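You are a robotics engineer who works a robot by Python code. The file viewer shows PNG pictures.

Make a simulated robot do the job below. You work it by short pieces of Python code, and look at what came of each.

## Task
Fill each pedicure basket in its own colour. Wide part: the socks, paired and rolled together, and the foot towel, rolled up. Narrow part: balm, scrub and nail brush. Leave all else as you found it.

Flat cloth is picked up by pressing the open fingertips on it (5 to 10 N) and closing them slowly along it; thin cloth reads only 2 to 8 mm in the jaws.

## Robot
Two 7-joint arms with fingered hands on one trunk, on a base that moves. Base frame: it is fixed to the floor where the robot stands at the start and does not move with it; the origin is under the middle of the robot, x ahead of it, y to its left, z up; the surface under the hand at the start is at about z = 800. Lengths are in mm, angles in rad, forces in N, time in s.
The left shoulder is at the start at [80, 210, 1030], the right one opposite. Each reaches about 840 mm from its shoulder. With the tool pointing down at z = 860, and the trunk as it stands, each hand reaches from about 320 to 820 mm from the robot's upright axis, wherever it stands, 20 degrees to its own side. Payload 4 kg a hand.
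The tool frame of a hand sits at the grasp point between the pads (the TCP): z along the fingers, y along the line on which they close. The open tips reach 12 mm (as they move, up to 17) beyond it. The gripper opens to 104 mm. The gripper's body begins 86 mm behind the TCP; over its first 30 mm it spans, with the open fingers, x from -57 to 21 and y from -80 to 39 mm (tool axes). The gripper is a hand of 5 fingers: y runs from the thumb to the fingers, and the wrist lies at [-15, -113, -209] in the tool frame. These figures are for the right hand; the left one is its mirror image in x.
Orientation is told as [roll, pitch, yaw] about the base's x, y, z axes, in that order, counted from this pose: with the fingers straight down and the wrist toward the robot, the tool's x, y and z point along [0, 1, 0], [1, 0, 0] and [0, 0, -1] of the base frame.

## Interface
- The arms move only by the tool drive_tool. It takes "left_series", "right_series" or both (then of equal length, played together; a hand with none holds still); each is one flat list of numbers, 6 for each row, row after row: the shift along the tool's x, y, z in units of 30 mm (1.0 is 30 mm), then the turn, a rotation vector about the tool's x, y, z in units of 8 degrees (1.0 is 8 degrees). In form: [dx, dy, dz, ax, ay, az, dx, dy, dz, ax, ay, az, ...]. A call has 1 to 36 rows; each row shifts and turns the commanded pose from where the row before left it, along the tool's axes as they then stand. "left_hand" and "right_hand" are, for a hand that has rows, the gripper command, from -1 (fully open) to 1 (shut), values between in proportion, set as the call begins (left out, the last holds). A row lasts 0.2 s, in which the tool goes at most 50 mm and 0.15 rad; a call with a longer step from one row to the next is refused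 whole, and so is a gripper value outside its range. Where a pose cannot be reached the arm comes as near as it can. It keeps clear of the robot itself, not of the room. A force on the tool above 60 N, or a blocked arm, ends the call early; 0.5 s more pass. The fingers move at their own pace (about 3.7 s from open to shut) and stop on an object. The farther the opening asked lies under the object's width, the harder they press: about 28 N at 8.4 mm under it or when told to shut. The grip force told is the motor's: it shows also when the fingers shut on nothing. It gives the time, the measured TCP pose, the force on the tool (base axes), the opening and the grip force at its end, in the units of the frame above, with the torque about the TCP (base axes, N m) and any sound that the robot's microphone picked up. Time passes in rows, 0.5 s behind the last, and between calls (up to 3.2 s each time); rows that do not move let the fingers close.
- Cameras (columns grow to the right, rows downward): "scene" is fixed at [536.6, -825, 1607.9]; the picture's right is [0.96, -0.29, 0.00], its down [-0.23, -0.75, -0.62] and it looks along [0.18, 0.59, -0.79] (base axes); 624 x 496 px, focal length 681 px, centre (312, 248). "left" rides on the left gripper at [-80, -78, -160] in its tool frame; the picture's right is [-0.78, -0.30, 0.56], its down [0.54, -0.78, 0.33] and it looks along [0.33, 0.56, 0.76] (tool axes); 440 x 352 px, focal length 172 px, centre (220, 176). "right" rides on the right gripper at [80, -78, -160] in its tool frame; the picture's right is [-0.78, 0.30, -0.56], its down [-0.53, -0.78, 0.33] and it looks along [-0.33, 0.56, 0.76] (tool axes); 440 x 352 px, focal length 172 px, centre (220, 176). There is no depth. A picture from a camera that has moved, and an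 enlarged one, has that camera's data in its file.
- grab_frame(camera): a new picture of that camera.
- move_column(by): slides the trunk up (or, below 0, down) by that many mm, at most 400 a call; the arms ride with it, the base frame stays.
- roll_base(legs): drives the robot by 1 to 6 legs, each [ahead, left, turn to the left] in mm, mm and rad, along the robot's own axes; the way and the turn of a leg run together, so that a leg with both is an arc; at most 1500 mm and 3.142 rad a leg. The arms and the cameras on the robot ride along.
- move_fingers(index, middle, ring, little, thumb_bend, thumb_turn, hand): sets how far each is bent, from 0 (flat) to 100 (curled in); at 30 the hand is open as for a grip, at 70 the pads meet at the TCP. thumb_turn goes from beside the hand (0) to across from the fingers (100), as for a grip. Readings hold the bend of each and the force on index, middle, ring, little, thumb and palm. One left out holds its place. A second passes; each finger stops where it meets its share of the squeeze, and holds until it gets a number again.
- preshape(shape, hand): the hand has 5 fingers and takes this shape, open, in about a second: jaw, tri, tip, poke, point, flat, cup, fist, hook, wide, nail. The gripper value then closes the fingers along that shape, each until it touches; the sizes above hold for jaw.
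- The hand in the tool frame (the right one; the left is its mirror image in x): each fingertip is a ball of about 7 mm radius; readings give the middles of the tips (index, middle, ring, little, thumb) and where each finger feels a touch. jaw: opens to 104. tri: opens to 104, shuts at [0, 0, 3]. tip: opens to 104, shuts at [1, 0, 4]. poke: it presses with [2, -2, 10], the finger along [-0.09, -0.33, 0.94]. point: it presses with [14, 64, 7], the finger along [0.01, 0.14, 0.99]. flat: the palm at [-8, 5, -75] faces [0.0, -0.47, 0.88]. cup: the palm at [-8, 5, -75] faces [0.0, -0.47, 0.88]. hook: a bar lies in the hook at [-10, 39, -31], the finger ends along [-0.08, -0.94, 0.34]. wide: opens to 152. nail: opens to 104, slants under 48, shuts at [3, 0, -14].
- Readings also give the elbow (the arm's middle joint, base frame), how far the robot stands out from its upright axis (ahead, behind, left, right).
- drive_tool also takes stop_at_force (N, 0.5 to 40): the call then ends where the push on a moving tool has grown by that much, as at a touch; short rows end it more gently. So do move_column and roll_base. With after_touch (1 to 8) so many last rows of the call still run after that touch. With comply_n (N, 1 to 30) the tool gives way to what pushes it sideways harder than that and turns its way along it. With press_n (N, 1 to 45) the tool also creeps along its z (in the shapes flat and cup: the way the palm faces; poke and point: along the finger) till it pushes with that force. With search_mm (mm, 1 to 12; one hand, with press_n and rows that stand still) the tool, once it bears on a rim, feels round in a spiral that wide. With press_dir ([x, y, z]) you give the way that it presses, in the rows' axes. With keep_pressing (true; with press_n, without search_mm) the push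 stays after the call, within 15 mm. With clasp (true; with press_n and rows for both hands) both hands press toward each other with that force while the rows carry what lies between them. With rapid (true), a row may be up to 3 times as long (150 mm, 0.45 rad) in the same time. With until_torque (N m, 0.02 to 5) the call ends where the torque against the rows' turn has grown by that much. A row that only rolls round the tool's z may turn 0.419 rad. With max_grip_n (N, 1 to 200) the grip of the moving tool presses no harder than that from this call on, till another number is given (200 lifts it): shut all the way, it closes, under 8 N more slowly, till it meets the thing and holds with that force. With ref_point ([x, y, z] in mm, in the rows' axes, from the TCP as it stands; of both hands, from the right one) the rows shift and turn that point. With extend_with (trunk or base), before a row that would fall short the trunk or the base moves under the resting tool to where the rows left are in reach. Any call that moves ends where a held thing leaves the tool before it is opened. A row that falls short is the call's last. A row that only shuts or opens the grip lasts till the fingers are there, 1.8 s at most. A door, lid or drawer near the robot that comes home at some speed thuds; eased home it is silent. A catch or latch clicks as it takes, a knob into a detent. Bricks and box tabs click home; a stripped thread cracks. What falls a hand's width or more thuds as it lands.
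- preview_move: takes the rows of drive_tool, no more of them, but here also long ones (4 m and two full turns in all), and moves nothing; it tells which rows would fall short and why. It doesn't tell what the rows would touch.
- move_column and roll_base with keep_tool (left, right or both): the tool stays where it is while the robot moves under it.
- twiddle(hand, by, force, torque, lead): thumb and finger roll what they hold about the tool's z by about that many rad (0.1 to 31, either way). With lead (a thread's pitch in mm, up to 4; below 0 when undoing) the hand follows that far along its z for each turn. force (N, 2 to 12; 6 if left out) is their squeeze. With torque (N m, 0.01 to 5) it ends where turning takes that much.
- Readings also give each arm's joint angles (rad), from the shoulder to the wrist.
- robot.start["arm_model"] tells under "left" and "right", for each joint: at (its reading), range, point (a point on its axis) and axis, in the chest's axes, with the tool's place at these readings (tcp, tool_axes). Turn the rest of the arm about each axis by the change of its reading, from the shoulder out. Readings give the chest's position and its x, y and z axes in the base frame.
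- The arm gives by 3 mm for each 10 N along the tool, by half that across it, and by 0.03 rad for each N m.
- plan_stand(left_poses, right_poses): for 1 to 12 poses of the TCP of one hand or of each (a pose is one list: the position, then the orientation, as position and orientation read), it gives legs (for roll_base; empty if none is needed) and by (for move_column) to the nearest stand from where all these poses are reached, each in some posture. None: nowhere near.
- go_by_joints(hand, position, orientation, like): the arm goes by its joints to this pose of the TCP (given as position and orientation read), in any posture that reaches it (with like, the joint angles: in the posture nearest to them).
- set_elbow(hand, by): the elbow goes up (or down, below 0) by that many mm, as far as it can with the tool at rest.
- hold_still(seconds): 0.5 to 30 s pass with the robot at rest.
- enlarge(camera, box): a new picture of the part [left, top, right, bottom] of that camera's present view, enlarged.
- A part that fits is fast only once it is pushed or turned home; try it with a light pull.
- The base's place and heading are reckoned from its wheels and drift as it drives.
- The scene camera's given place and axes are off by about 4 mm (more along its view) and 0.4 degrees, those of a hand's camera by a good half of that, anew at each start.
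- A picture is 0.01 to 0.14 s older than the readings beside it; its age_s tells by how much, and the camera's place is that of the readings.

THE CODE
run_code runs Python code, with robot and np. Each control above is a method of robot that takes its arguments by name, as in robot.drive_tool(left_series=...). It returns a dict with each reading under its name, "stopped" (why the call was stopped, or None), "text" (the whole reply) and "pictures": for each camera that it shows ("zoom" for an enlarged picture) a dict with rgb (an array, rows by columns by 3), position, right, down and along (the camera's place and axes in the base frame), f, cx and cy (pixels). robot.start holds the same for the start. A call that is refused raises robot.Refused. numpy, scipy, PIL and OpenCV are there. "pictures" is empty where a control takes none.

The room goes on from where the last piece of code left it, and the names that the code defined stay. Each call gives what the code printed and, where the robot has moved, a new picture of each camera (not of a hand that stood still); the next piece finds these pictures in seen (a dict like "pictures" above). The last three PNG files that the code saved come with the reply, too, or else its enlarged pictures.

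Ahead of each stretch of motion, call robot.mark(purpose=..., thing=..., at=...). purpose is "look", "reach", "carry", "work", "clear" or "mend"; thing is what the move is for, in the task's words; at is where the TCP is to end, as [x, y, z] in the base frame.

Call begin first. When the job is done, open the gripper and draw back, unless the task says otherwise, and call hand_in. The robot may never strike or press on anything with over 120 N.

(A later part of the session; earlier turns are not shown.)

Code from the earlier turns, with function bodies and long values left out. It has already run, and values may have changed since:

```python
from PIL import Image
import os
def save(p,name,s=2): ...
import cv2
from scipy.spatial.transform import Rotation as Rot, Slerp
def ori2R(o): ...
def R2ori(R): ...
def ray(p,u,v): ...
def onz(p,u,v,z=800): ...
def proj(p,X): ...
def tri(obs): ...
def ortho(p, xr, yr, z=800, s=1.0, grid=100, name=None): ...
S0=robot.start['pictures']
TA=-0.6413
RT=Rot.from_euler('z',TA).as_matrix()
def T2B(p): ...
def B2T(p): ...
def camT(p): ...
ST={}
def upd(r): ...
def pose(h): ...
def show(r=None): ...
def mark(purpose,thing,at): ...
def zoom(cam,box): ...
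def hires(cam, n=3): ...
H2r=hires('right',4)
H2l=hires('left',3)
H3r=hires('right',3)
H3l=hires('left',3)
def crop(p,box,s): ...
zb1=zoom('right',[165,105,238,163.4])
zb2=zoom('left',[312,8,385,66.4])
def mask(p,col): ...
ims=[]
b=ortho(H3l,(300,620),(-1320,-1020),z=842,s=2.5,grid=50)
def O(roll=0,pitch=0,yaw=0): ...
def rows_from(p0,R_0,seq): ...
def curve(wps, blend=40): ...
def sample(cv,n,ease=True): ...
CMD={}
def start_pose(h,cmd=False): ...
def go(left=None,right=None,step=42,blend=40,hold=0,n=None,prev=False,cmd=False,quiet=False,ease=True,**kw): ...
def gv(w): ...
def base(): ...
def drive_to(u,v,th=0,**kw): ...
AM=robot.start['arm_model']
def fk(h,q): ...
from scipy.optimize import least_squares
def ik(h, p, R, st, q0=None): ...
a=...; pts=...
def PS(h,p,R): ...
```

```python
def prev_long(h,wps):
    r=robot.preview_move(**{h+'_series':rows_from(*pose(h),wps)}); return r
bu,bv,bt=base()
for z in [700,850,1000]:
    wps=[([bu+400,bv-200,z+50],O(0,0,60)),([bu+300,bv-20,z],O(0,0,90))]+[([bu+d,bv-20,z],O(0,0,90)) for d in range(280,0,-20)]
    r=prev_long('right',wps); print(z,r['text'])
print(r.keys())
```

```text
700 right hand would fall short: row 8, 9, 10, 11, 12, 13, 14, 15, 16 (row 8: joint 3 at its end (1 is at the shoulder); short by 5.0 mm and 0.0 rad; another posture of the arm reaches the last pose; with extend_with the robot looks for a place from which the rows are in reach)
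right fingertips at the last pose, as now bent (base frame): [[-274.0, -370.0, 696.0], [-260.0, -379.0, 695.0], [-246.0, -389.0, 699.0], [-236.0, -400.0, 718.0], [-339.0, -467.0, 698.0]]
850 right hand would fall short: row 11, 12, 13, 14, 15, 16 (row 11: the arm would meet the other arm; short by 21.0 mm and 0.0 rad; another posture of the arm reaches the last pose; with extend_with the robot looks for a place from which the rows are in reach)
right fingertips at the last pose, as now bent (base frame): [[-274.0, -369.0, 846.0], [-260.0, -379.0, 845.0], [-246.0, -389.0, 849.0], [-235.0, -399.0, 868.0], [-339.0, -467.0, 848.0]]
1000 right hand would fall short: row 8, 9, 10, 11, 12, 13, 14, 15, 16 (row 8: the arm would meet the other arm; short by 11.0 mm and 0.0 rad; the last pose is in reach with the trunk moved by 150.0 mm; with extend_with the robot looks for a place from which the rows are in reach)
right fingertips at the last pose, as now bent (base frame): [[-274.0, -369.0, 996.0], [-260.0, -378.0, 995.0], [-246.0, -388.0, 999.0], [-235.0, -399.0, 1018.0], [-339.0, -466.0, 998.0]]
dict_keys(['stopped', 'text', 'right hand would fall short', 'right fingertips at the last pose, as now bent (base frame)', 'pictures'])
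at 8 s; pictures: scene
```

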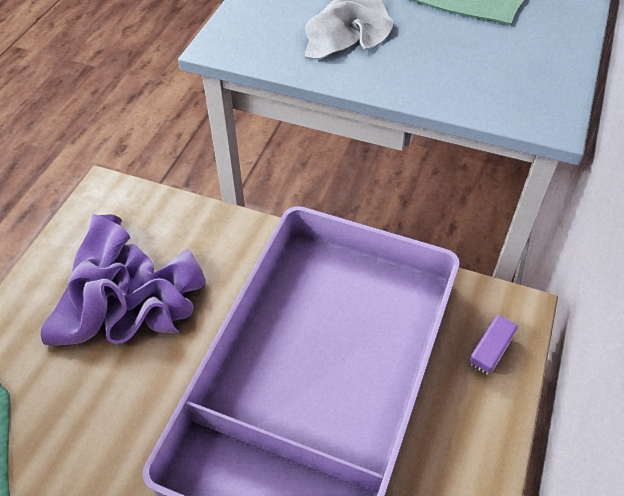

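```python
for z in [780,900,1000]:
    for d in [100,60,20,-20,-60,-100,-150]:
        wps=[([bu+d,bv-20,z],O(0,0,90))]
        r=prev_long('right',wps); print(z,d,r['right hand would fall short'] if 'right hand would fall short' in r else r['text'][:80])
```

```text
780 100 row 1 (row 1: joint 1, 6 at its end (1 is at the shoulder); short by 335.0 mm and 0.803 rad; another posture of the arm reaches the last pose; with extend_with the robot looks for a place from which the rows are in reach)
780 60 row 1 (row 1: joint 1, 6 at its end (1 is at the shoulder); short by 368.0 mm and 0.855 rad; another posture of the arm reaches the last pose; with extend_with the robot looks for a place from which the rows are in reach)
780 20 row 1 (row 1: joint 1, 6 at its end (1 is at the shoulder); short by 401.0 mm and 0.908 rad; another posture of the arm reaches the last pose; with extend_with the robot looks for a place from which the rows are in reach)
780 -20 row 1 (row 1: joint 1, 6 at its end (1 is at the shoulder); short by 436.0 mm and 0.96 rad; another posture of the arm reaches the last pose; with extend_with the robot looks for a place from which the rows are in reach)
780 -60 row 1 (row 1: joint 1, 6 at its end (1 is at the shoulder); short by 470.0 mm and 0.995 rad; no clear posture reaches the last pose from here; it does with the base -71.0 mm ahead and 71.0 to the left; with extend_with the robot looks for a place from which the rows are in reach)
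780 -100 row 1 (row 1: joint 1, 6 at its end (1 is at the shoulder); short by 505.0 mm and 1.047 rad; no clear posture reaches the last pose from here; it does with the base -71.0 mm ahead and 71.0 to the left; with extend_with the robot looks for a place from which the rows are in reach)
780 -150 row 1 (row 1: joint 1, 6 at its end (1 is at the shoulder); short by 549.0 mm and 1.082 rad; no clear posture reaches the last pose from here; it does with the base 100.0 mm ahead and 0.0 to the left; with extend_with the robot looks for a place from which the rows are in reach)
900 100 row 1 (row 1: the arm would meet the robot's body; short by 289.0 mm and 0.785 rad; the last pose is in reach with the trunk moved by 100.0 mm; with extend_with the robot looks for a place from which the rows are in reach)
900 60 row 1 (row 1: the arm would meet the robot's body; short by 320.0 mm and 0.838 rad; the last pose is in reach with the trunk moved by 50.0 mm; with extend_with the robot looks for a place from which the rows are in reach)
900 20 row 1 (row 1: the arm would meet the robot's body; short by 350.0 mm and 0.873 rad; the last pose is in reach with the trunk moved by 50.0 mm; with extend_with the robot looks for a place from which the rows are in reach)
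900 -20 row 1 (row 1: the arm would meet the robot's body; short by 377.0 mm and 0.908 rad; another posture of the arm reaches the last pose; with extend_with the robot looks for a place from which the rows are in reach)
900 -60 row 1 (row 1: the arm would meet the robot's body; short by 404.0 mm and 0.942 rad; no clear posture reaches the last pose from here; it does with the base -71.0 mm ahead and 71.0 to the left and the trunk moved by 150.0; with extend_with the robot looks for a place from which the rows are in reach)
900 -100 row 1 (row 1: joint 1, 6 at its end (1 is at the shoulder); short by 429.0 mm and 0.942 rad; no clear posture reaches the last pose from here; it does with the base -71.0 mm ahead and 71.0 to the left; with extend_with the robot looks for a place from which the rows are in reach)
900 -150 row 1 (row 1: joint 1, 6 at its end (1 is at the shoulder); short by 480.0 mm and 1.012 rad; no clear posture reaches the last pose from here; it does with the base 100.0 mm ahead and 0.0 to the left; with extend_with the robot looks for a place from which the rows are in reach)
1000 100 row 1 (row 1: the arm would meet the robot's body; short by 244.0 mm and 0.716 rad; the last pose is in reach with the trunk moved by 200.0 mm; with extend_with the robot looks for a place from which the rows are in reach)
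1000 60 row 1 (row 1: the arm would meet the robot's body; short by 275.0 mm and 0.768 rad; the last pose is in reach with the trunk moved by 150.0 mm; with extend_with the robot looks for a place from which the rows are in reach)
1000 20 row 1 (row 1: the arm would meet the robot's body; short by 303.0 mm and 0.803 rad; the last pose is in reach with the trunk moved by 150.0 mm; with extend_with the robot looks for a place from which the rows are in reach)
1000 -20 row 1 (row 1: the arm would meet the robot's body; short by 330.0 mm and 0.838 rad; the last pose is in reach with the trunk moved by 100.0 mm; with extend_with the robot looks for a place from which the rows are in reach)
1000 -60 row 1 (row 1: the arm would meet the robot's body; short by 354.0 mm and 0.873 rad; no clear posture reaches the last pose from here; it does with the base -71.0 mm ahead and 71.0 to the left and the trunk moved by 150.0; with extend_with the robot looks for a place from which the rows are in reach)
1000 -100 row 1 (row 1: the arm would meet the robot's body; short by 380.0 mm and 0.873 rad; no clear posture reaches the last pose from here; it does with the base -71.0 mm ahead and -71.0 to the left; with extend_with the robot looks for a place from which the rows are in reach)
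1000 -150 row 1 (row 1: joint 1, 6 at its end (1 is at the shoulder); short by 415.0 mm and 0.908 rad; no clear posture reaches the last pose from here; it does with the base 100.0 mm ahead and 0.0 to the left; with extend_with the robot looks for a place from which the rows are in reach)
at 8 s; pictures: scene
```

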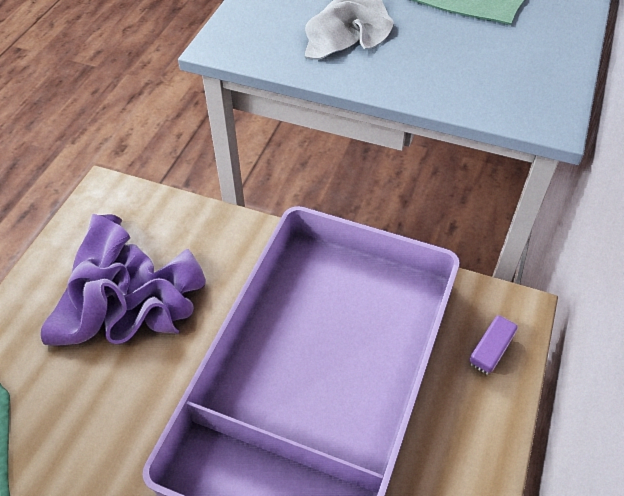

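```python
z=zoom('scene',[30,205,220,356]); save(z,'a.png',2); ZP0=z
z=zoom('right',[20,170,130,258]); save(z,'b.png',3)
z=zoom('left',[340,20,440,100]); save(z,'c.png',3)
```

```text
at 8 s; pictures: a.png, b.png, c.png
```

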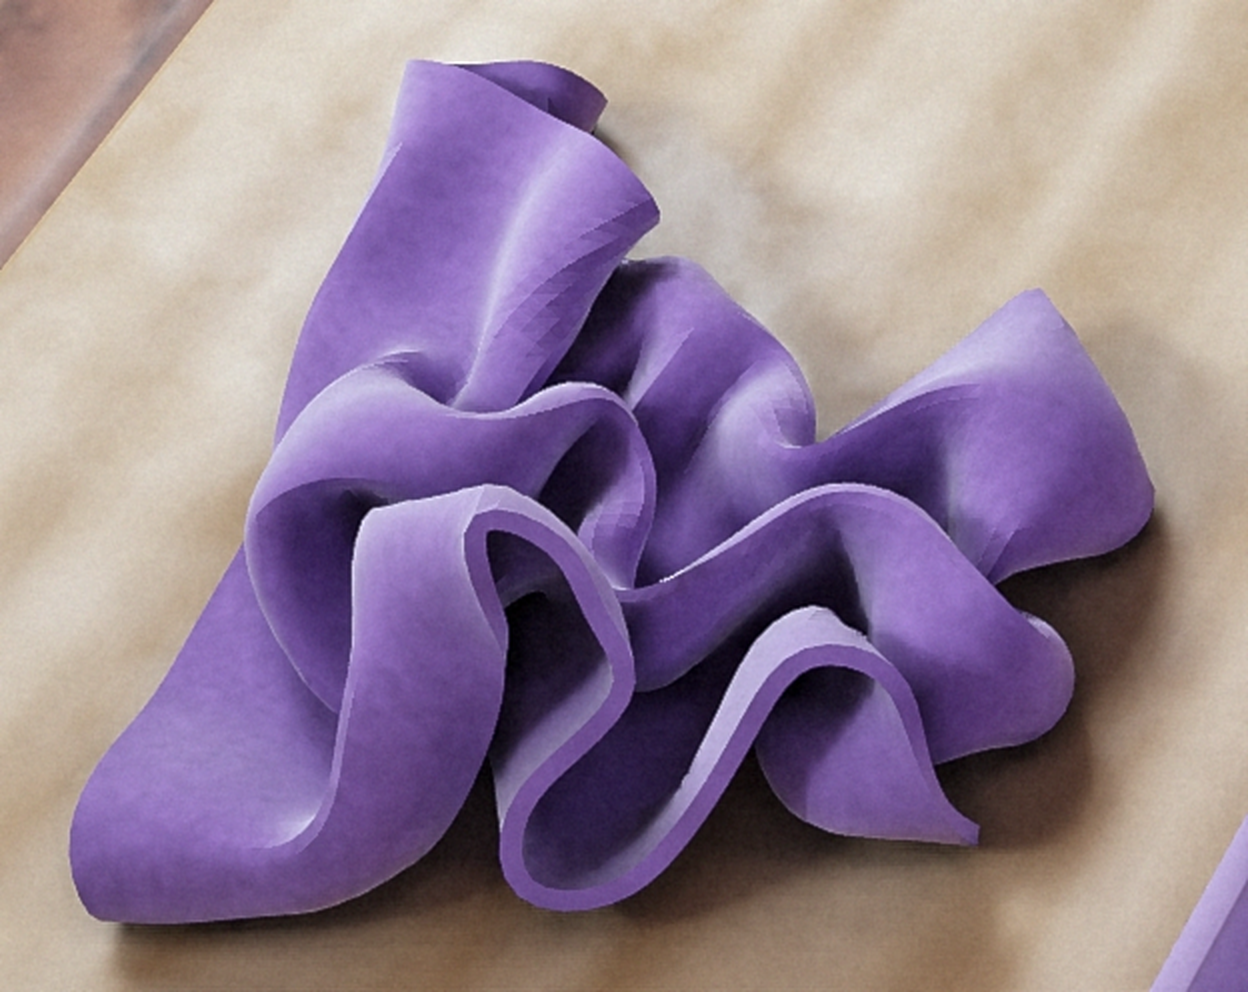

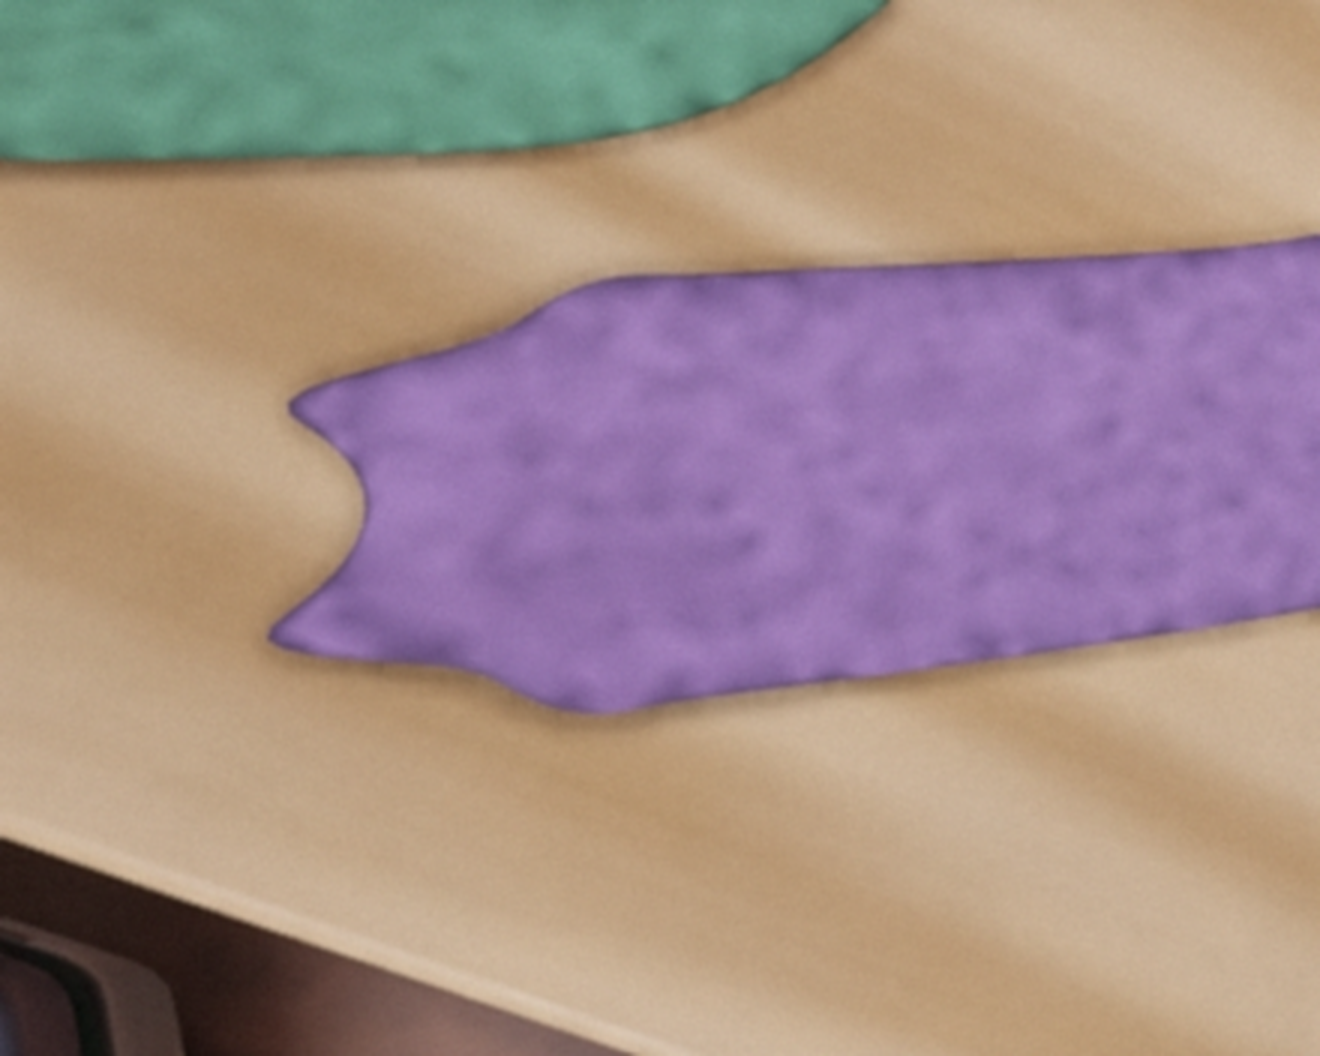

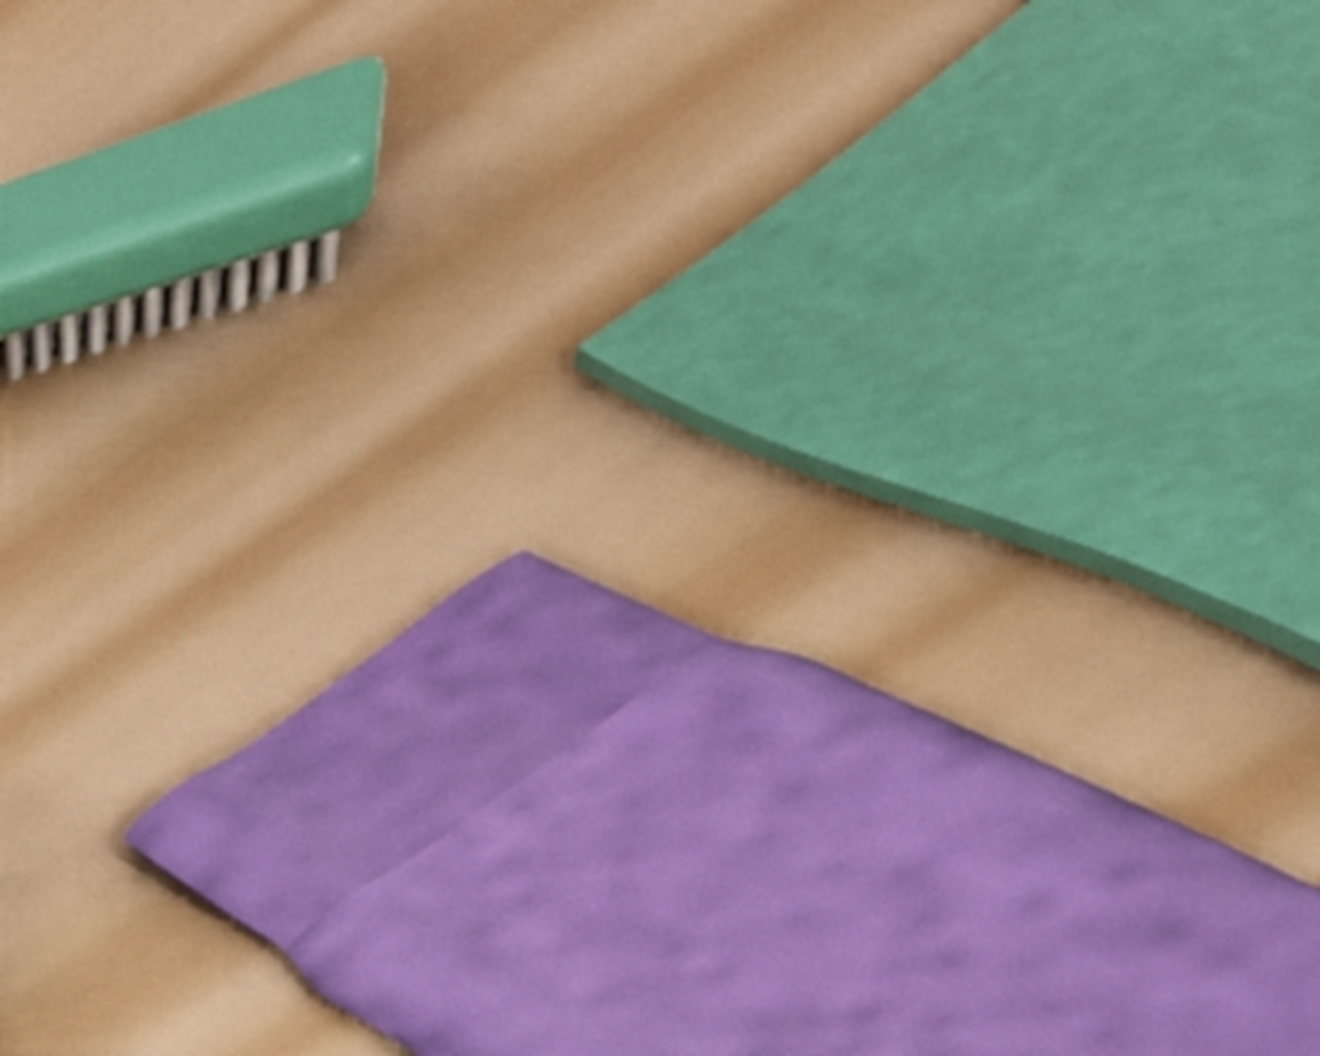

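```python
def planeview(p,origin,ax,ay,xr,yr,s=3,grid=20):
    xs=np.arange(xr[0],xr[1],1/s);ys=np.arange(yr[1],yr[0],-1/s)
    X,Y=np.meshgrid(xs,ys);P=np.array(origin)+X[...,None]*np.array(ax)+Y[...,None]*np.array(ay)
    w=(P-p['position'])@p['along'];uv=proj(p,P).astype(np.float32);uv[w<=1]=-10
    im=np.ascontiguousarray(cv2.remap(p['rgb'].astype(np.uint8),uv[...,0]-.5,uv[...,1]-.5,cv2.INTER_CUBIC));ov=im.copy()
    if not grid: return im
    for x in np.arange(np.ceil(xr[0]/grid)*grid,xr[1],grid):
        c=int((x-xr[0])*s);cv2.line(ov,(c,0),(c,im.shape[0]),(255,255,0),1)
        for I in(im,ov):cv2.putText(I,str(int(x)),(c+2,12),0,0.4,(255,255,255),1)
    for y in np.arange(np.ceil(yr[0]/grid)*grid,yr[1],grid):
        r_=int((yr[1]-y)*s);cv2.line(ov,(0,r_),(im.shape[1],r_),(255,255,0),1)
        for I in(im,ov):cv2.putText(I,str(int(y)),(2,r_-2),0,0.4,(255,255,255),1)
    return cv2.addWeighted(im,.7,ov,.3,0)
im=planeview(S0['scene'],np.array(robot.start['left_position'])+[0,-3,0],[1,0,0],[0,0,1],(-130,110),(-30,200),s=4)
Image.fromarray((255*(im/255.)**0.7).astype(np.uint8)).save('a.png')
import shutil,importlib.util
print(shutil.which('gcc'),shutil.which('cc'),importlib.util.find_spec('numba'),importlib.util.find_spec('matplotlib'),os.cpu_count())
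```

```text
None None None None 2
at 8 s; pictures: a.png
```

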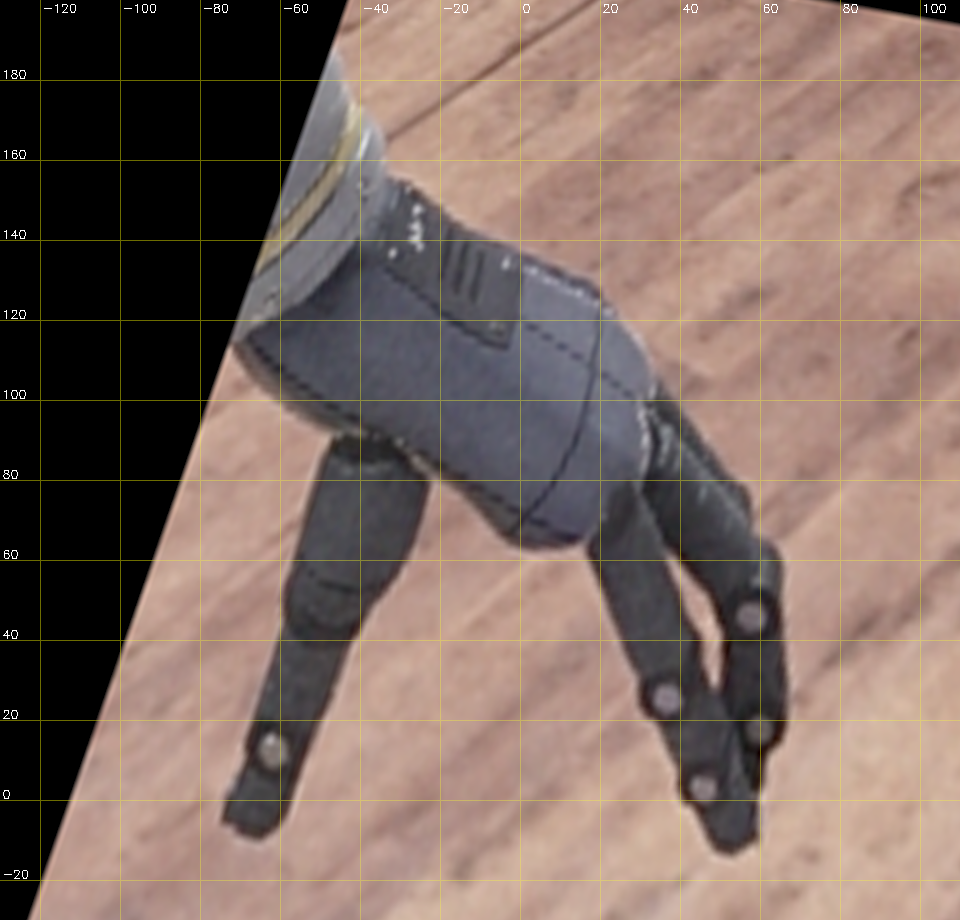

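```python
def OP(h,pitch,yaw=0,toe=0,tilt=0):
    s=1 if h=='right' else -1
    return Rot.from_euler('z',np.radians(yaw)).as_matrix()@Rot.from_euler('y',np.radians(pitch)).as_matrix()@ori2R(np.radians([s*tilt,0,s*toe]))
R=OP('right',0,0,10,8); print(R@np.array([80,-78,-160]),R@np.array([-15,-113,-209]),[R@np.array(t) for t in ST['right_fingertips']])
for bu in(-400,-320):
  for cz in(1130,1230,1330):
    print('base',bu,cz)
    for u,pt in((20,-40),(20,0),(80,55),(200,-40),(200,55),(300,55)):
        q,e,el=ik('right',[u,-1375-80,830],OP('right',pt,0,10,6),(bu,-1375,0,cz),q0=[0.6,1.0,-0.6,1.6,0.8,-0.8,0.2])
        print('  ',u,pt,[round(x,2) for x in q],round(e,1),el)
```

```text
[-86.7  42.5 169.6] [-103.7  -62.9  204.9] [array([56.4, 16.6, -1.7]), array([60. ,  0. , -5.9]), array([ 63.6, -17.3,  -4.1]), array([ 63.1, -33.9,  13.8]), array([-58. , -10.1,  -2.4])]
base -400 1130
   20 -40 [np.float64(0.32), np.float64(-0.58), np.float64(-0.51), np.float64(2.13), np.float64(0.04), np.float64(-0.3), np.float64(-0.34)] 0.0 [ -493.3 -1536.7   888.1]
   20 0 [np.float64(0.6), np.float64(0.26), np.float64(-1.0), np.float64(2.1), np.float64(0.13), np.float64(-1.59), np.float64(0.37)] 0.0 [ -276.1 -1635.1   838.1]
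   80 55 [np.float64(0.21), np.float64(1.08), np.float64(-0.89), np.float64(0.9), np.float64(1.1), np.float64(-1.91), np.float64(0.49)] 0.0 [  -72.4 -1652.2   977.6]
   200 -40 [np.float64(0.36), np.float64(0.2), np.float64(-0.69), np.float64(1.65), np.float64(-0.19), np.float64(-0.49), np.float64(0.29)] 0.0 [ -285.5 -1610.6   833.5]
   200 55 [np.float64(-0.09), np.float64(1.39), np.float64(-0.64), np.float64(0.08), np.float64(0.86), np.float64(-1.69), np.float64(0.1)] 33.4 [  -29.4 -1569.5  1061.7]
   300 55 [np.float64(-0.07), np.float64(1.42), np.float64(-0.71), np.float64(0.08), np.float64(0.93), np.float64(-1.56), np.float64(0.11)] 111.0 [  -26.9 -1576.5  1071.7]
base -400 1230
   20 -40 [np.float64(0.14), np.float64(-0.52), np.float64(-0.34), np.float64(1.8), np.float64(0.2), np.float64(0.02), np.float64(-0.4)] 0.0 [ -485.1 -1566.8   978.8]
   20 0 [np.float64(0.42), np.float64(-0.08), np.float64(-0.68), np.float64(1.91), np.float64(-0.01), np.float64(-1.21), np.float64(0.11)] 0.0 [ -361.  -1579.5   932.6]
   80 55 [np.float64(0.13), np.float64(0.95), np.float64(-0.82), np.float64(0.7), np.float64(0.94), np.float64(-1.72), np.float64(0.33)] 0.0 [  -89.7 -1628.7  1045. ]
   200 -40 [np.float64(0.07), np.float64(0.12), np.float64(-0.35), np.float64(1.36), np.float64(-0.44), np.float64(-0.16), np.float64(0.46)] 0.1 [ -305.  -1591.5   930.6]
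   200 55 [np.float64(-0.09), np.float64(1.24), np.float64(-0.66), np.float64(0.08), np.float64(0.87), np.float64(-1.51), np.float64(0.07)] 50.6 [  -43.  -1571.2  1118.4]
   300 55 [np.float64(-0.07), np.float64(1.28), np.float64(-0.73), np.float64(0.08), np.float64(0.93), np.float64(-1.39), np.float64(0.08)] 125.5 [  -38.  -1577.1  1131.3]
base -400 1330
   20 -40 [np.float64(0.07), np.float64(-0.39), np.float64(-0.3), np.float64(1.39), np.float64(0.12), np.float64(0.32), np.float64(-0.25)] 0.0 [ -452.6 -1580.2  1060. ]
   20 0 [np.float64(0.41), np.float64(-0.15), np.float64(-0.61), np.float64(1.63), np.float64(0.0), np.float64(-0.86), np.float64(0.03)] 0.0 [ -382.3 -1569.3  1036.5]
   80 55 [np.float64(-0.07), np.float64(0.96), np.float64(-0.67), np.float64(0.21), np.float64(0.85), np.float64(-1.42), np.float64(0.09)] 0.0 [  -83.6 -1579.5  1147.1]
   200 -40 [np.float64(0.18), np.float64(0.21), np.float64(-0.57), np.float64(0.94), np.float64(0.67), np.float64(0.25), np.float64(-0.53)] 0.0 [ -278.7 -1602.   1033.7]
   200 55 [np.float64(-0.09), np.float64(1.1), np.float64(-0.69), np.float64(0.08), np.float64(0.89), np.float64(-1.31), np.float64(0.05)] 78.8 [  -61.7 -1573.4  1180.1]
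   300 55 [np.float64(-0.07), np.float64(1.15), np.float64(-0.76), np.float64(0.08), np.float64(0.96), np.float64(-1.21), np.float64(0.06)] 150.5 [  -53.7 -1578.2  1194.5]
base -320 1130
   20 -40 [np.float64(0.14), np.float64(-0.92), np.float64(-0.39), np.float64(2.23), np.float64(0.12), np.float64(-0.04), np.float64(-0.47)] 0.0 [ -489.6 -1557.1   962.4]
   20 0 [np.float64(1.09), np.float64(0.73), np.float64(-1.9), np.float64(2.35), np.float64(0.24), np.float64(-1.53), np.float64(1.01)] 0.0 [ -163.1 -1774.    912.3]
   80 55 [np.float64(0.42), np.float64(0.93), np.float64(-1.05), np.float64(1.34), np.float64(1.18), np.float64(-1.96), np.float64(0.72)] 0.0 [  -33.7 -1694.3   944.4]
   200 -40 [np.float64(0.49), np.float64(-0.14), np.float64(-0.72), np.float64(1.9), np.float64(-0.12), np.float64(-0.46), np.float64(-0.0)] 0.0 [ -298.2 -1568.1   835.7]
   200 55 [np.float64(0.07), np.float64(1.17), np.float64(-0.75), np.float64(0.6), np.float64(0.98), np.float64(-1.88), np.float64(0.33)] 0.0 [   27.4 -1616.8  1000.9]
   300 55 [np.float64(-0.08), np.float64(1.4), np.float64(-0.65), np.float64(0.08), np.float64(0.88), np.float64(-1.67), np.float64(0.1)] 48.9 [   51.2 -1571.   1064. ]
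base -320 1230
   20 -40 [np.float64(0.87), np.float64(-1.0), np.float64(-0.32), np.float64(1.88), np.float64(1.63), np.float64(-0.73), np.float64(-2.3)] 0.0 [ -415.  -1386.1  1083.5]
   20 0 [np.float64(0.25), np.float64(-0.41), np.float64(-0.5), np.float64(2.12), np.float64(-0.1), np.float64(-1.11), np.float64(0.03)] 0.0 [ -374.7 -1558.6   962.1]
   80 55 [np.float64(0.38), np.float64(0.74), np.float64(-1.01), np.float64(1.18), np.float64(0.95), np.float64(-1.8), np.float64(0.53)] 0.0 [  -66.  -1670.7  1003.1]
   200 -40 [np.float64(0.53), np.float64(-0.2), np.float64(-0.68), np.float64(1.59), np.float64(0.15), np.float64(-0.11), np.float64(-0.31)] 0.0 [ -312.  -1556.9   939.5]
   200 55 [np.float64(-0.03), np.float64(1.11), np.float64(-0.69), np.float64(0.31), np.float64(0.88), np.float64(-1.63), np.float64(0.16)] 0.0 [   20.4 -1588.6  1083.5]
   300 55 [np.float64(-0.08), np.float64(1.25), np.float64(-0.67), np.float64(0.08), np.float64(0.88), np.float64(-1.48), np.float64(0.07)] 65.5 [   38.2 -1572.5  1121.3]
base -320 1330
   20 -40 [np.float64(1.11), np.float64(-0.83), np.float64(-0.26), np.float64(1.47), np.float64(1.67), np.float64(-0.96), np.float64(-2.53)] 0.0 [ -349.4 -1376.1  1140.7]
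   20 0 [np.float64(0.3), np.float64(-0.45), np.float64(-0.44), np.float64(1.81), np.float64(-0.04), np.float64(-0.76), np.float64(-0.08)] 0.0 [ -384.  -1548.7  1068. ]
   80 55 [np.float64(0.26), np.float64(0.66), np.float64(-0.94), np.float64(0.88), np.float64(0.84), np.float64(-1.57), np.float64(0.35)] 0.0 [  -77.9 -1644.1  1086.1]
   200 -40 [np.float64(0.38), np.float64(-0.09), np.float64(-0.6), np.float64(1.19), np.float64(0.19), np.float64(0.22), np.float64(-0.25)] 0.0 [ -286.  -1577.8  1033.3]
   200 55 [np.float64(-0.1), np.float64(1.04), np.float64(-0.64), np.float64(0.08), np.float64(0.85), np.float64(-1.37), np.float64(0.04)] 23.2 [    9.5 -1569.1  1166. ]
   300 55 [np.float64(-0.08), np.float64(1.11), np.float64(-0.7), np.float64(0.08), np.float64(0.9), np.float64(-1.29), np.float64(0.05)] 93.0 [   20.2 -1574.4  1183.2]
at 8 s; pictures: none, as the robot has not moved
```

```python
mark('reach','green foot towel',[80,-1365,1127])
r=drive_to(-350,-1342,-0.055)
H4l=hires('left',3);H4r=hires('right',3)
save(H4l,'h4l.png',1)
a=ortho(H4l,(-100,780),(-1650,-1000),z=815,s=1.2); b=ortho(H4r,(-100,780),(-1650,-1000),z=815,s=1.2)
Image.fromarray(np.hstack([a,b])).save('a.png')
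```

```text
left [   72.8 -1376.6  1127.3] [-0.  0. -4.] F [-1.9 -0.1  0.2] w 103.7 g 0.0 elb [ -248.3 -1421.6  1130. ] q [-1.41, 1.28, 0.86, 1.86, -1.26, -1.7, -0.21]
right [   39.  -1784.5  1189.1] [-0.  0. -3.] F [-0.2  0.3 -0.2] w 103.7 g 0.0 elb [ -284.8 -1855.7  1193. ] q [1.45, 1.5, -0.81, 1.74, 1.46, -1.71, 0.2]
base [ -355.2 -1343.8] -0.062 chest z 1229.2 t 12.2
at 12 s; pictures: scene, right, left, h4l.png, a.png
```

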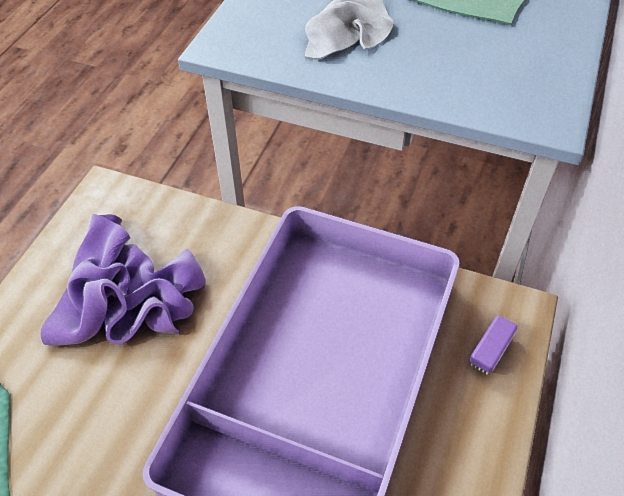

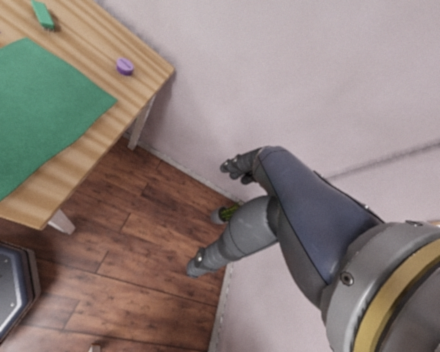

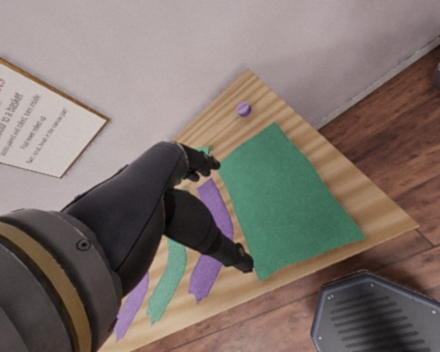

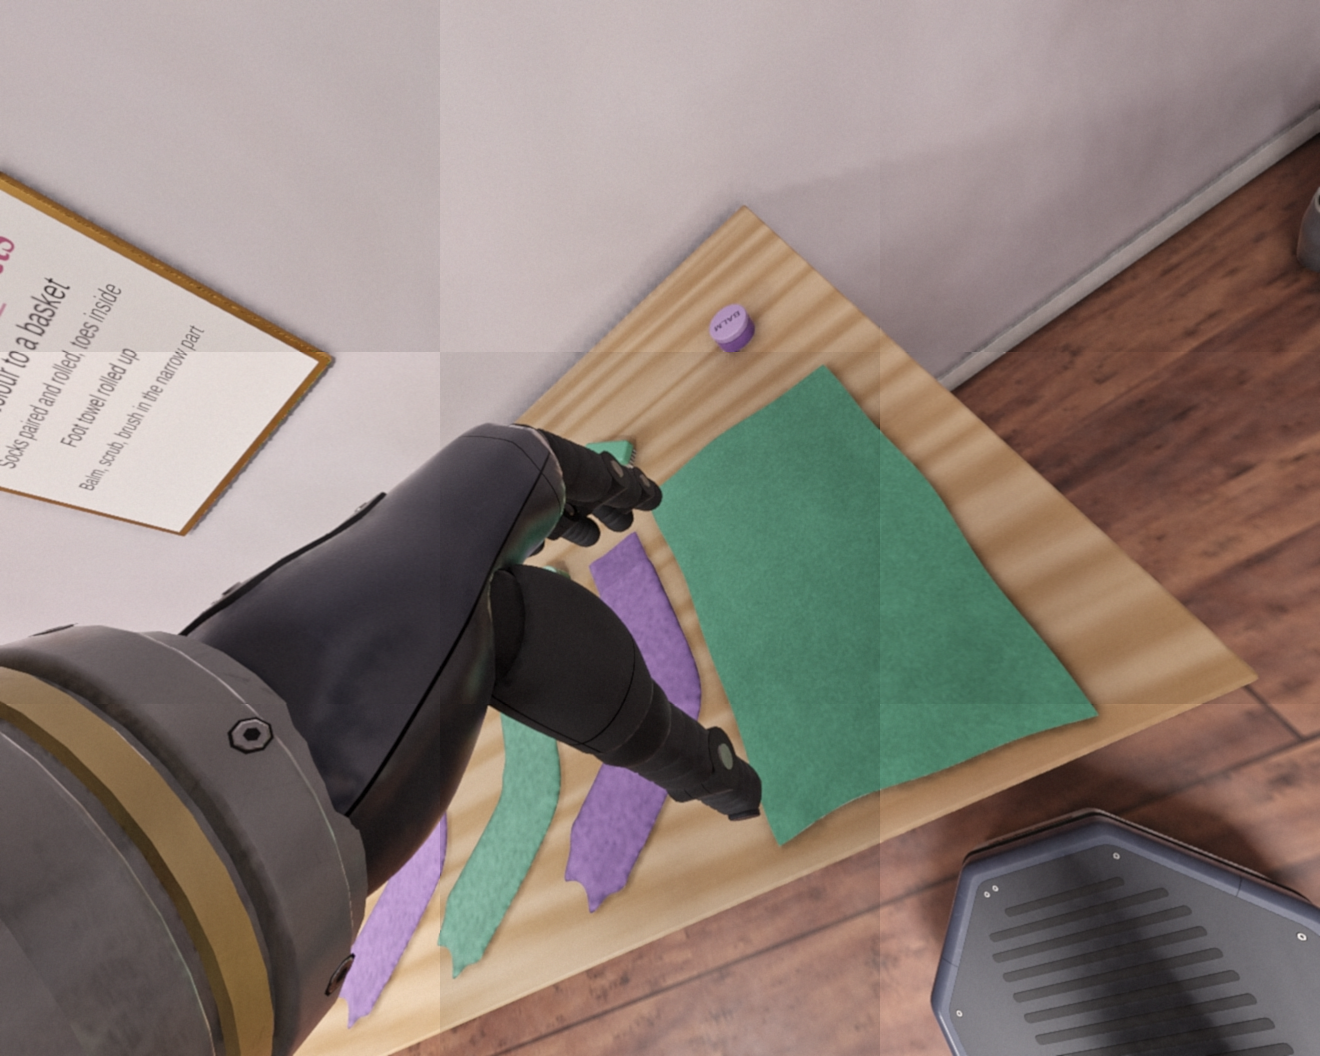

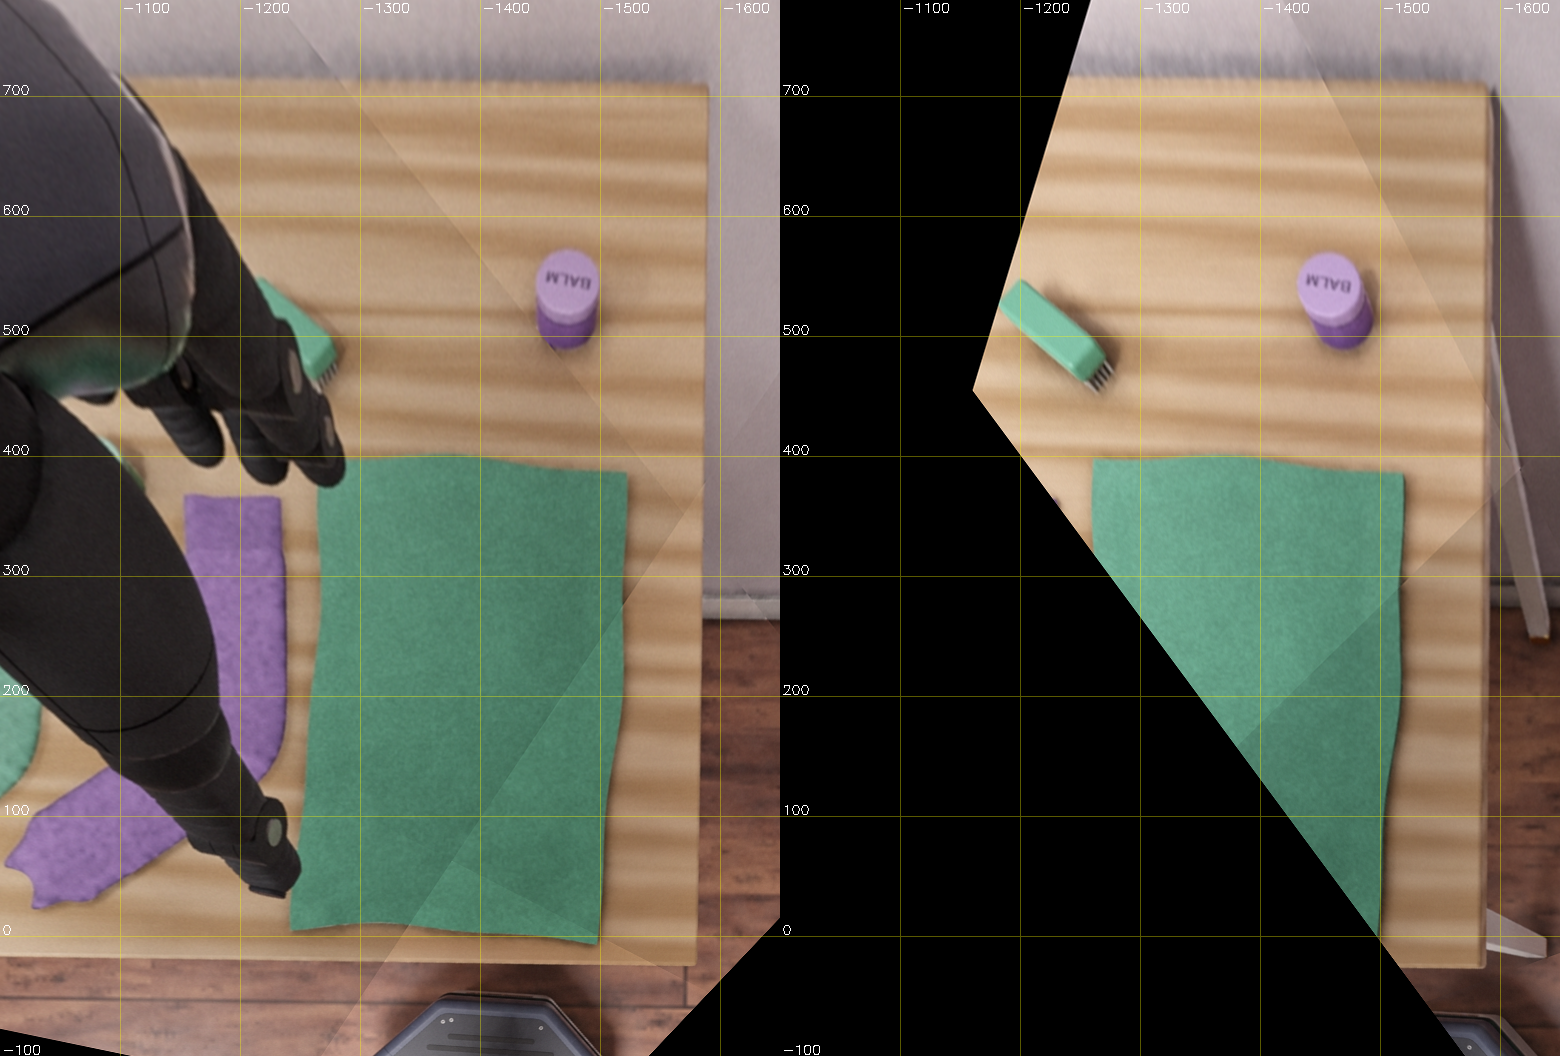

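```python
print('floor thing',onz(H4r,95*3,346*3,0),onz(H4r,95*3,346*3,450))
FR={'o':np.array([7.,-1369,0]),'yaw':-3.4,'half':78,'toe':8,'tilt':4}
def L2T(s,w,z):
    a=np.radians(FR['yaw']); return FR['o']+np.array([s*np.cos(a)-w*np.sin(a),s*np.sin(a)+w*np.cos(a),z])
def HP(h,s,z,pitch,half=None):
    w=(FR['half'] if half is None else half)*(1 if h=='left' else -1)
    return L2T(s,w,z),OP(h,pitch,FR['yaw'],FR['toe'],FR['tilt'])
def both(wps,**kw): return go(left=[HP('left',*w) for w in wps],right=[HP('right',*w) for w in wps],**kw)
def prev2(wps,split=1):
    a={h+'_series':rows_from(*pose(h),[HP(h,*w) for w in wps]) for h in('left','right')}
    t=robot.preview_move(**a)['text']; print('\n'.join(l for l in t.split('\n') if 'fingertips' not in l))
for half,toe,tilt in((78,8,4),(85,8,4),(90,5,4),(78,14,5)):
    FR.update(half=half,toe=toe,tilt=tilt); print(half,toe,tilt)
    prev2([(30,1000,0,130),(28,870,0),(28,822,0),(50,860,25),(100,840,50),(60,880,0),(50,830,-30),(130,830,55)])
```

```text
floor thing [ -439.4 -1945.4     0. ] [ -303.7 -1863.3   450. ]
78 8 4
every row is in reach
85 8 4
every row is in reach
90 5 4
every row is in reach
78 14 5
every row is in reach
at 12 s; pictures: scene
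```

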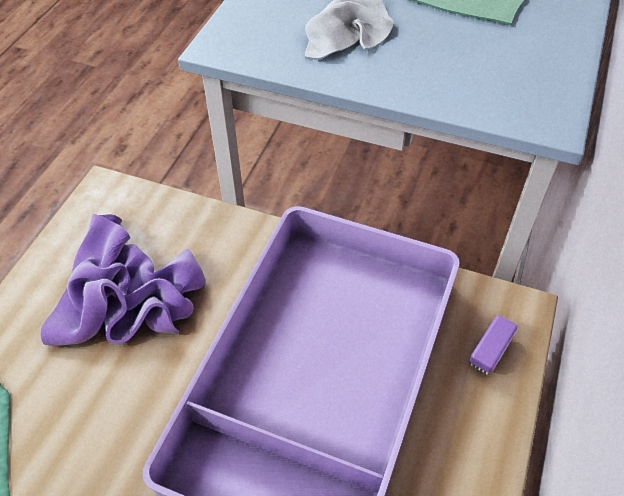

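```python
for half,toe,tilt in((70,8,4),(62,8,4),(50,8,4),(78,0,0)):
    FR.update(half=half,toe=toe,tilt=tilt); print(half,toe,tilt)
    prev2([(30,1000,0,130),(28,870,0),(28,822,0)])
FR.update(half=80,toe=8,tilt=4)
print([HP(h,28,870,0)[0]+HP(h,28,870,0)[1]@np.array([80*(1 if h=='right' else -1),-78,-160]) for h in('left','right')])
```

```text
70 8 4
every row is in reach
62 8 4
every row is in reach
50 8 4
every row is in reach
78 0 0
every row is in reach
[array([  -50.3, -1342.7,  1035.2]), array([  -53. , -1388.4,  1035.2])]
at 12 s; pictures: scene
```

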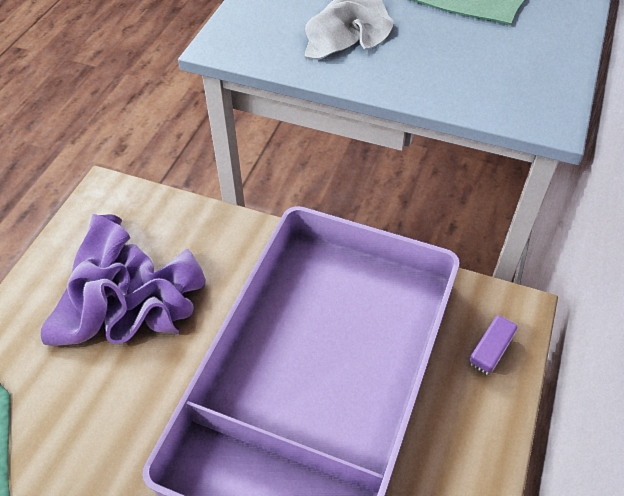

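```python
FR.update(half=0,toe=0,tilt=0); prev2([(30,1000,0,130),(28,870,0)])
FR.update(half=30,toe=0,tilt=0); prev2([(30,1000,0,130),(28,870,0)])
for k in('left','right'): print(proj(S0['scene'],S0[k]['position']))
for p in (H3l,H2l,H4l,H3r,H2r,H4r): print([proj(p,q['position']) for q in (H4l,H4r)])
```

```text
left hand would fall short: row 2 (row 2: the arm would meet the robot's body; short by 24.0 mm and 0.0 rad; another posture of the arm reaches the last pose; with extend_with the robot looks for a place from which the rows are in reach)
right hand would fall short: row 2 (row 2: the arm would meet the other arm; short by 24.0 mm and 0.0 rad; another posture of the arm reaches the last pose; with extend_with the robot looks for a place from which the rows are in reach)
every row is in reach
[-17.   86.1]
[-50.1 203.3]
[array([-469., 1266.]), array([-249.9, 1172.3])]
[array([-460.8, 1242.9]), array([-318.9, 1182.2])]
code2:14: RuntimeWarning: invalid value encountered in scalar divide
  return np.stack([p['cx']+p['f']*(X@p['right'])/w,p['cy']+p['f']*(X@p['down'])/w],-1)
[array([nan, nan]), array([  42.7, 1097.3])]
[array([1404.4, 1240.4]), array([1969.6, 1522. ])]
[array([2251.5, 1847.9]), array([2624.6, 2046.1])]
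[array([4254.7, 2429.7]), array([nan, nan])]
at 12 s; pictures: scene
```

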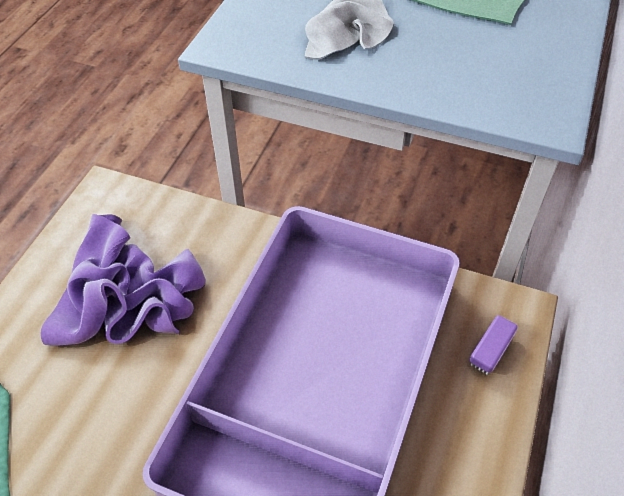

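```python
FR.update(half=80,toe=10,tilt=4)
mark('reach','green foot towel',HP('right',28,850,0)[0])
r=both([(30,950,0,105),(28,852,0)],left_hand=gv(34),right_hand=gv(34),blend=60)
print(ST['left_fingertips'],ST['right_fingertips'])
def snap(n=2,hands=('left','right')):
    global HL,HR
    if 'left' in hands: HL=hires('left',n)
    if 'right' in hands: HR=hires('right',n)
def side(name='a.png',s=1):
    im=np.hstack([HL['rgb'],HR['rgb']]); Image.fromarray(im if s==1 else cv2.resize(im,None,fx=s,fy=s,interpolation=cv2.INTER_AREA)).save(name)
snap(2); side()
a=ortho(HL,(-60,200),(-1540,-1200),z=815,s=2,grid=50); b=ortho(HR,(-60,200),(-1540,-1200),z=815,s=2,grid=50)
Image.fromarray(np.hstack([a,b])).save('b.png')
```

```text
left [   38.9 -1290.9   853.1] [ -4.  -0. -13.] F [-1.1  0.2  0.1] w 33.1 g 0.0 elb [ -341.5 -1355.2  1037. ] q [-1.78, 0.85, 2.01, 2.06, -0.3, -1.11, -0.67]
right [   29.  -1450.5   852.6] [4. 0. 7.] F [-0.5  1.3 -0.1] w 33.3 g 0.0 elb [ -208.8 -1760.3  1021. ] q [1.05, 0.78, -1.99, 2.06, 0.19, -1.25, 1.06]
base [ -355.2 -1343.8] -0.062 chest z 1228.7 t 16.0
[[-6.2, 23.3, 4.1], [11.1, 24.3, 4.2], [27.5, 24.8, 0.3], [42.2, 27.2, -11.2], [0.1, -25.8, 3.6]] [[6.1, 24.4, 3.4], [-10.6, 23.8, 3.9], [-27.0, 24.6, 0.1], [-42.0, 26.5, -11.9], [0.4, -25.0, 2.7]]
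at 16 s; pictures: scene, right, left, a.png, b.png
```

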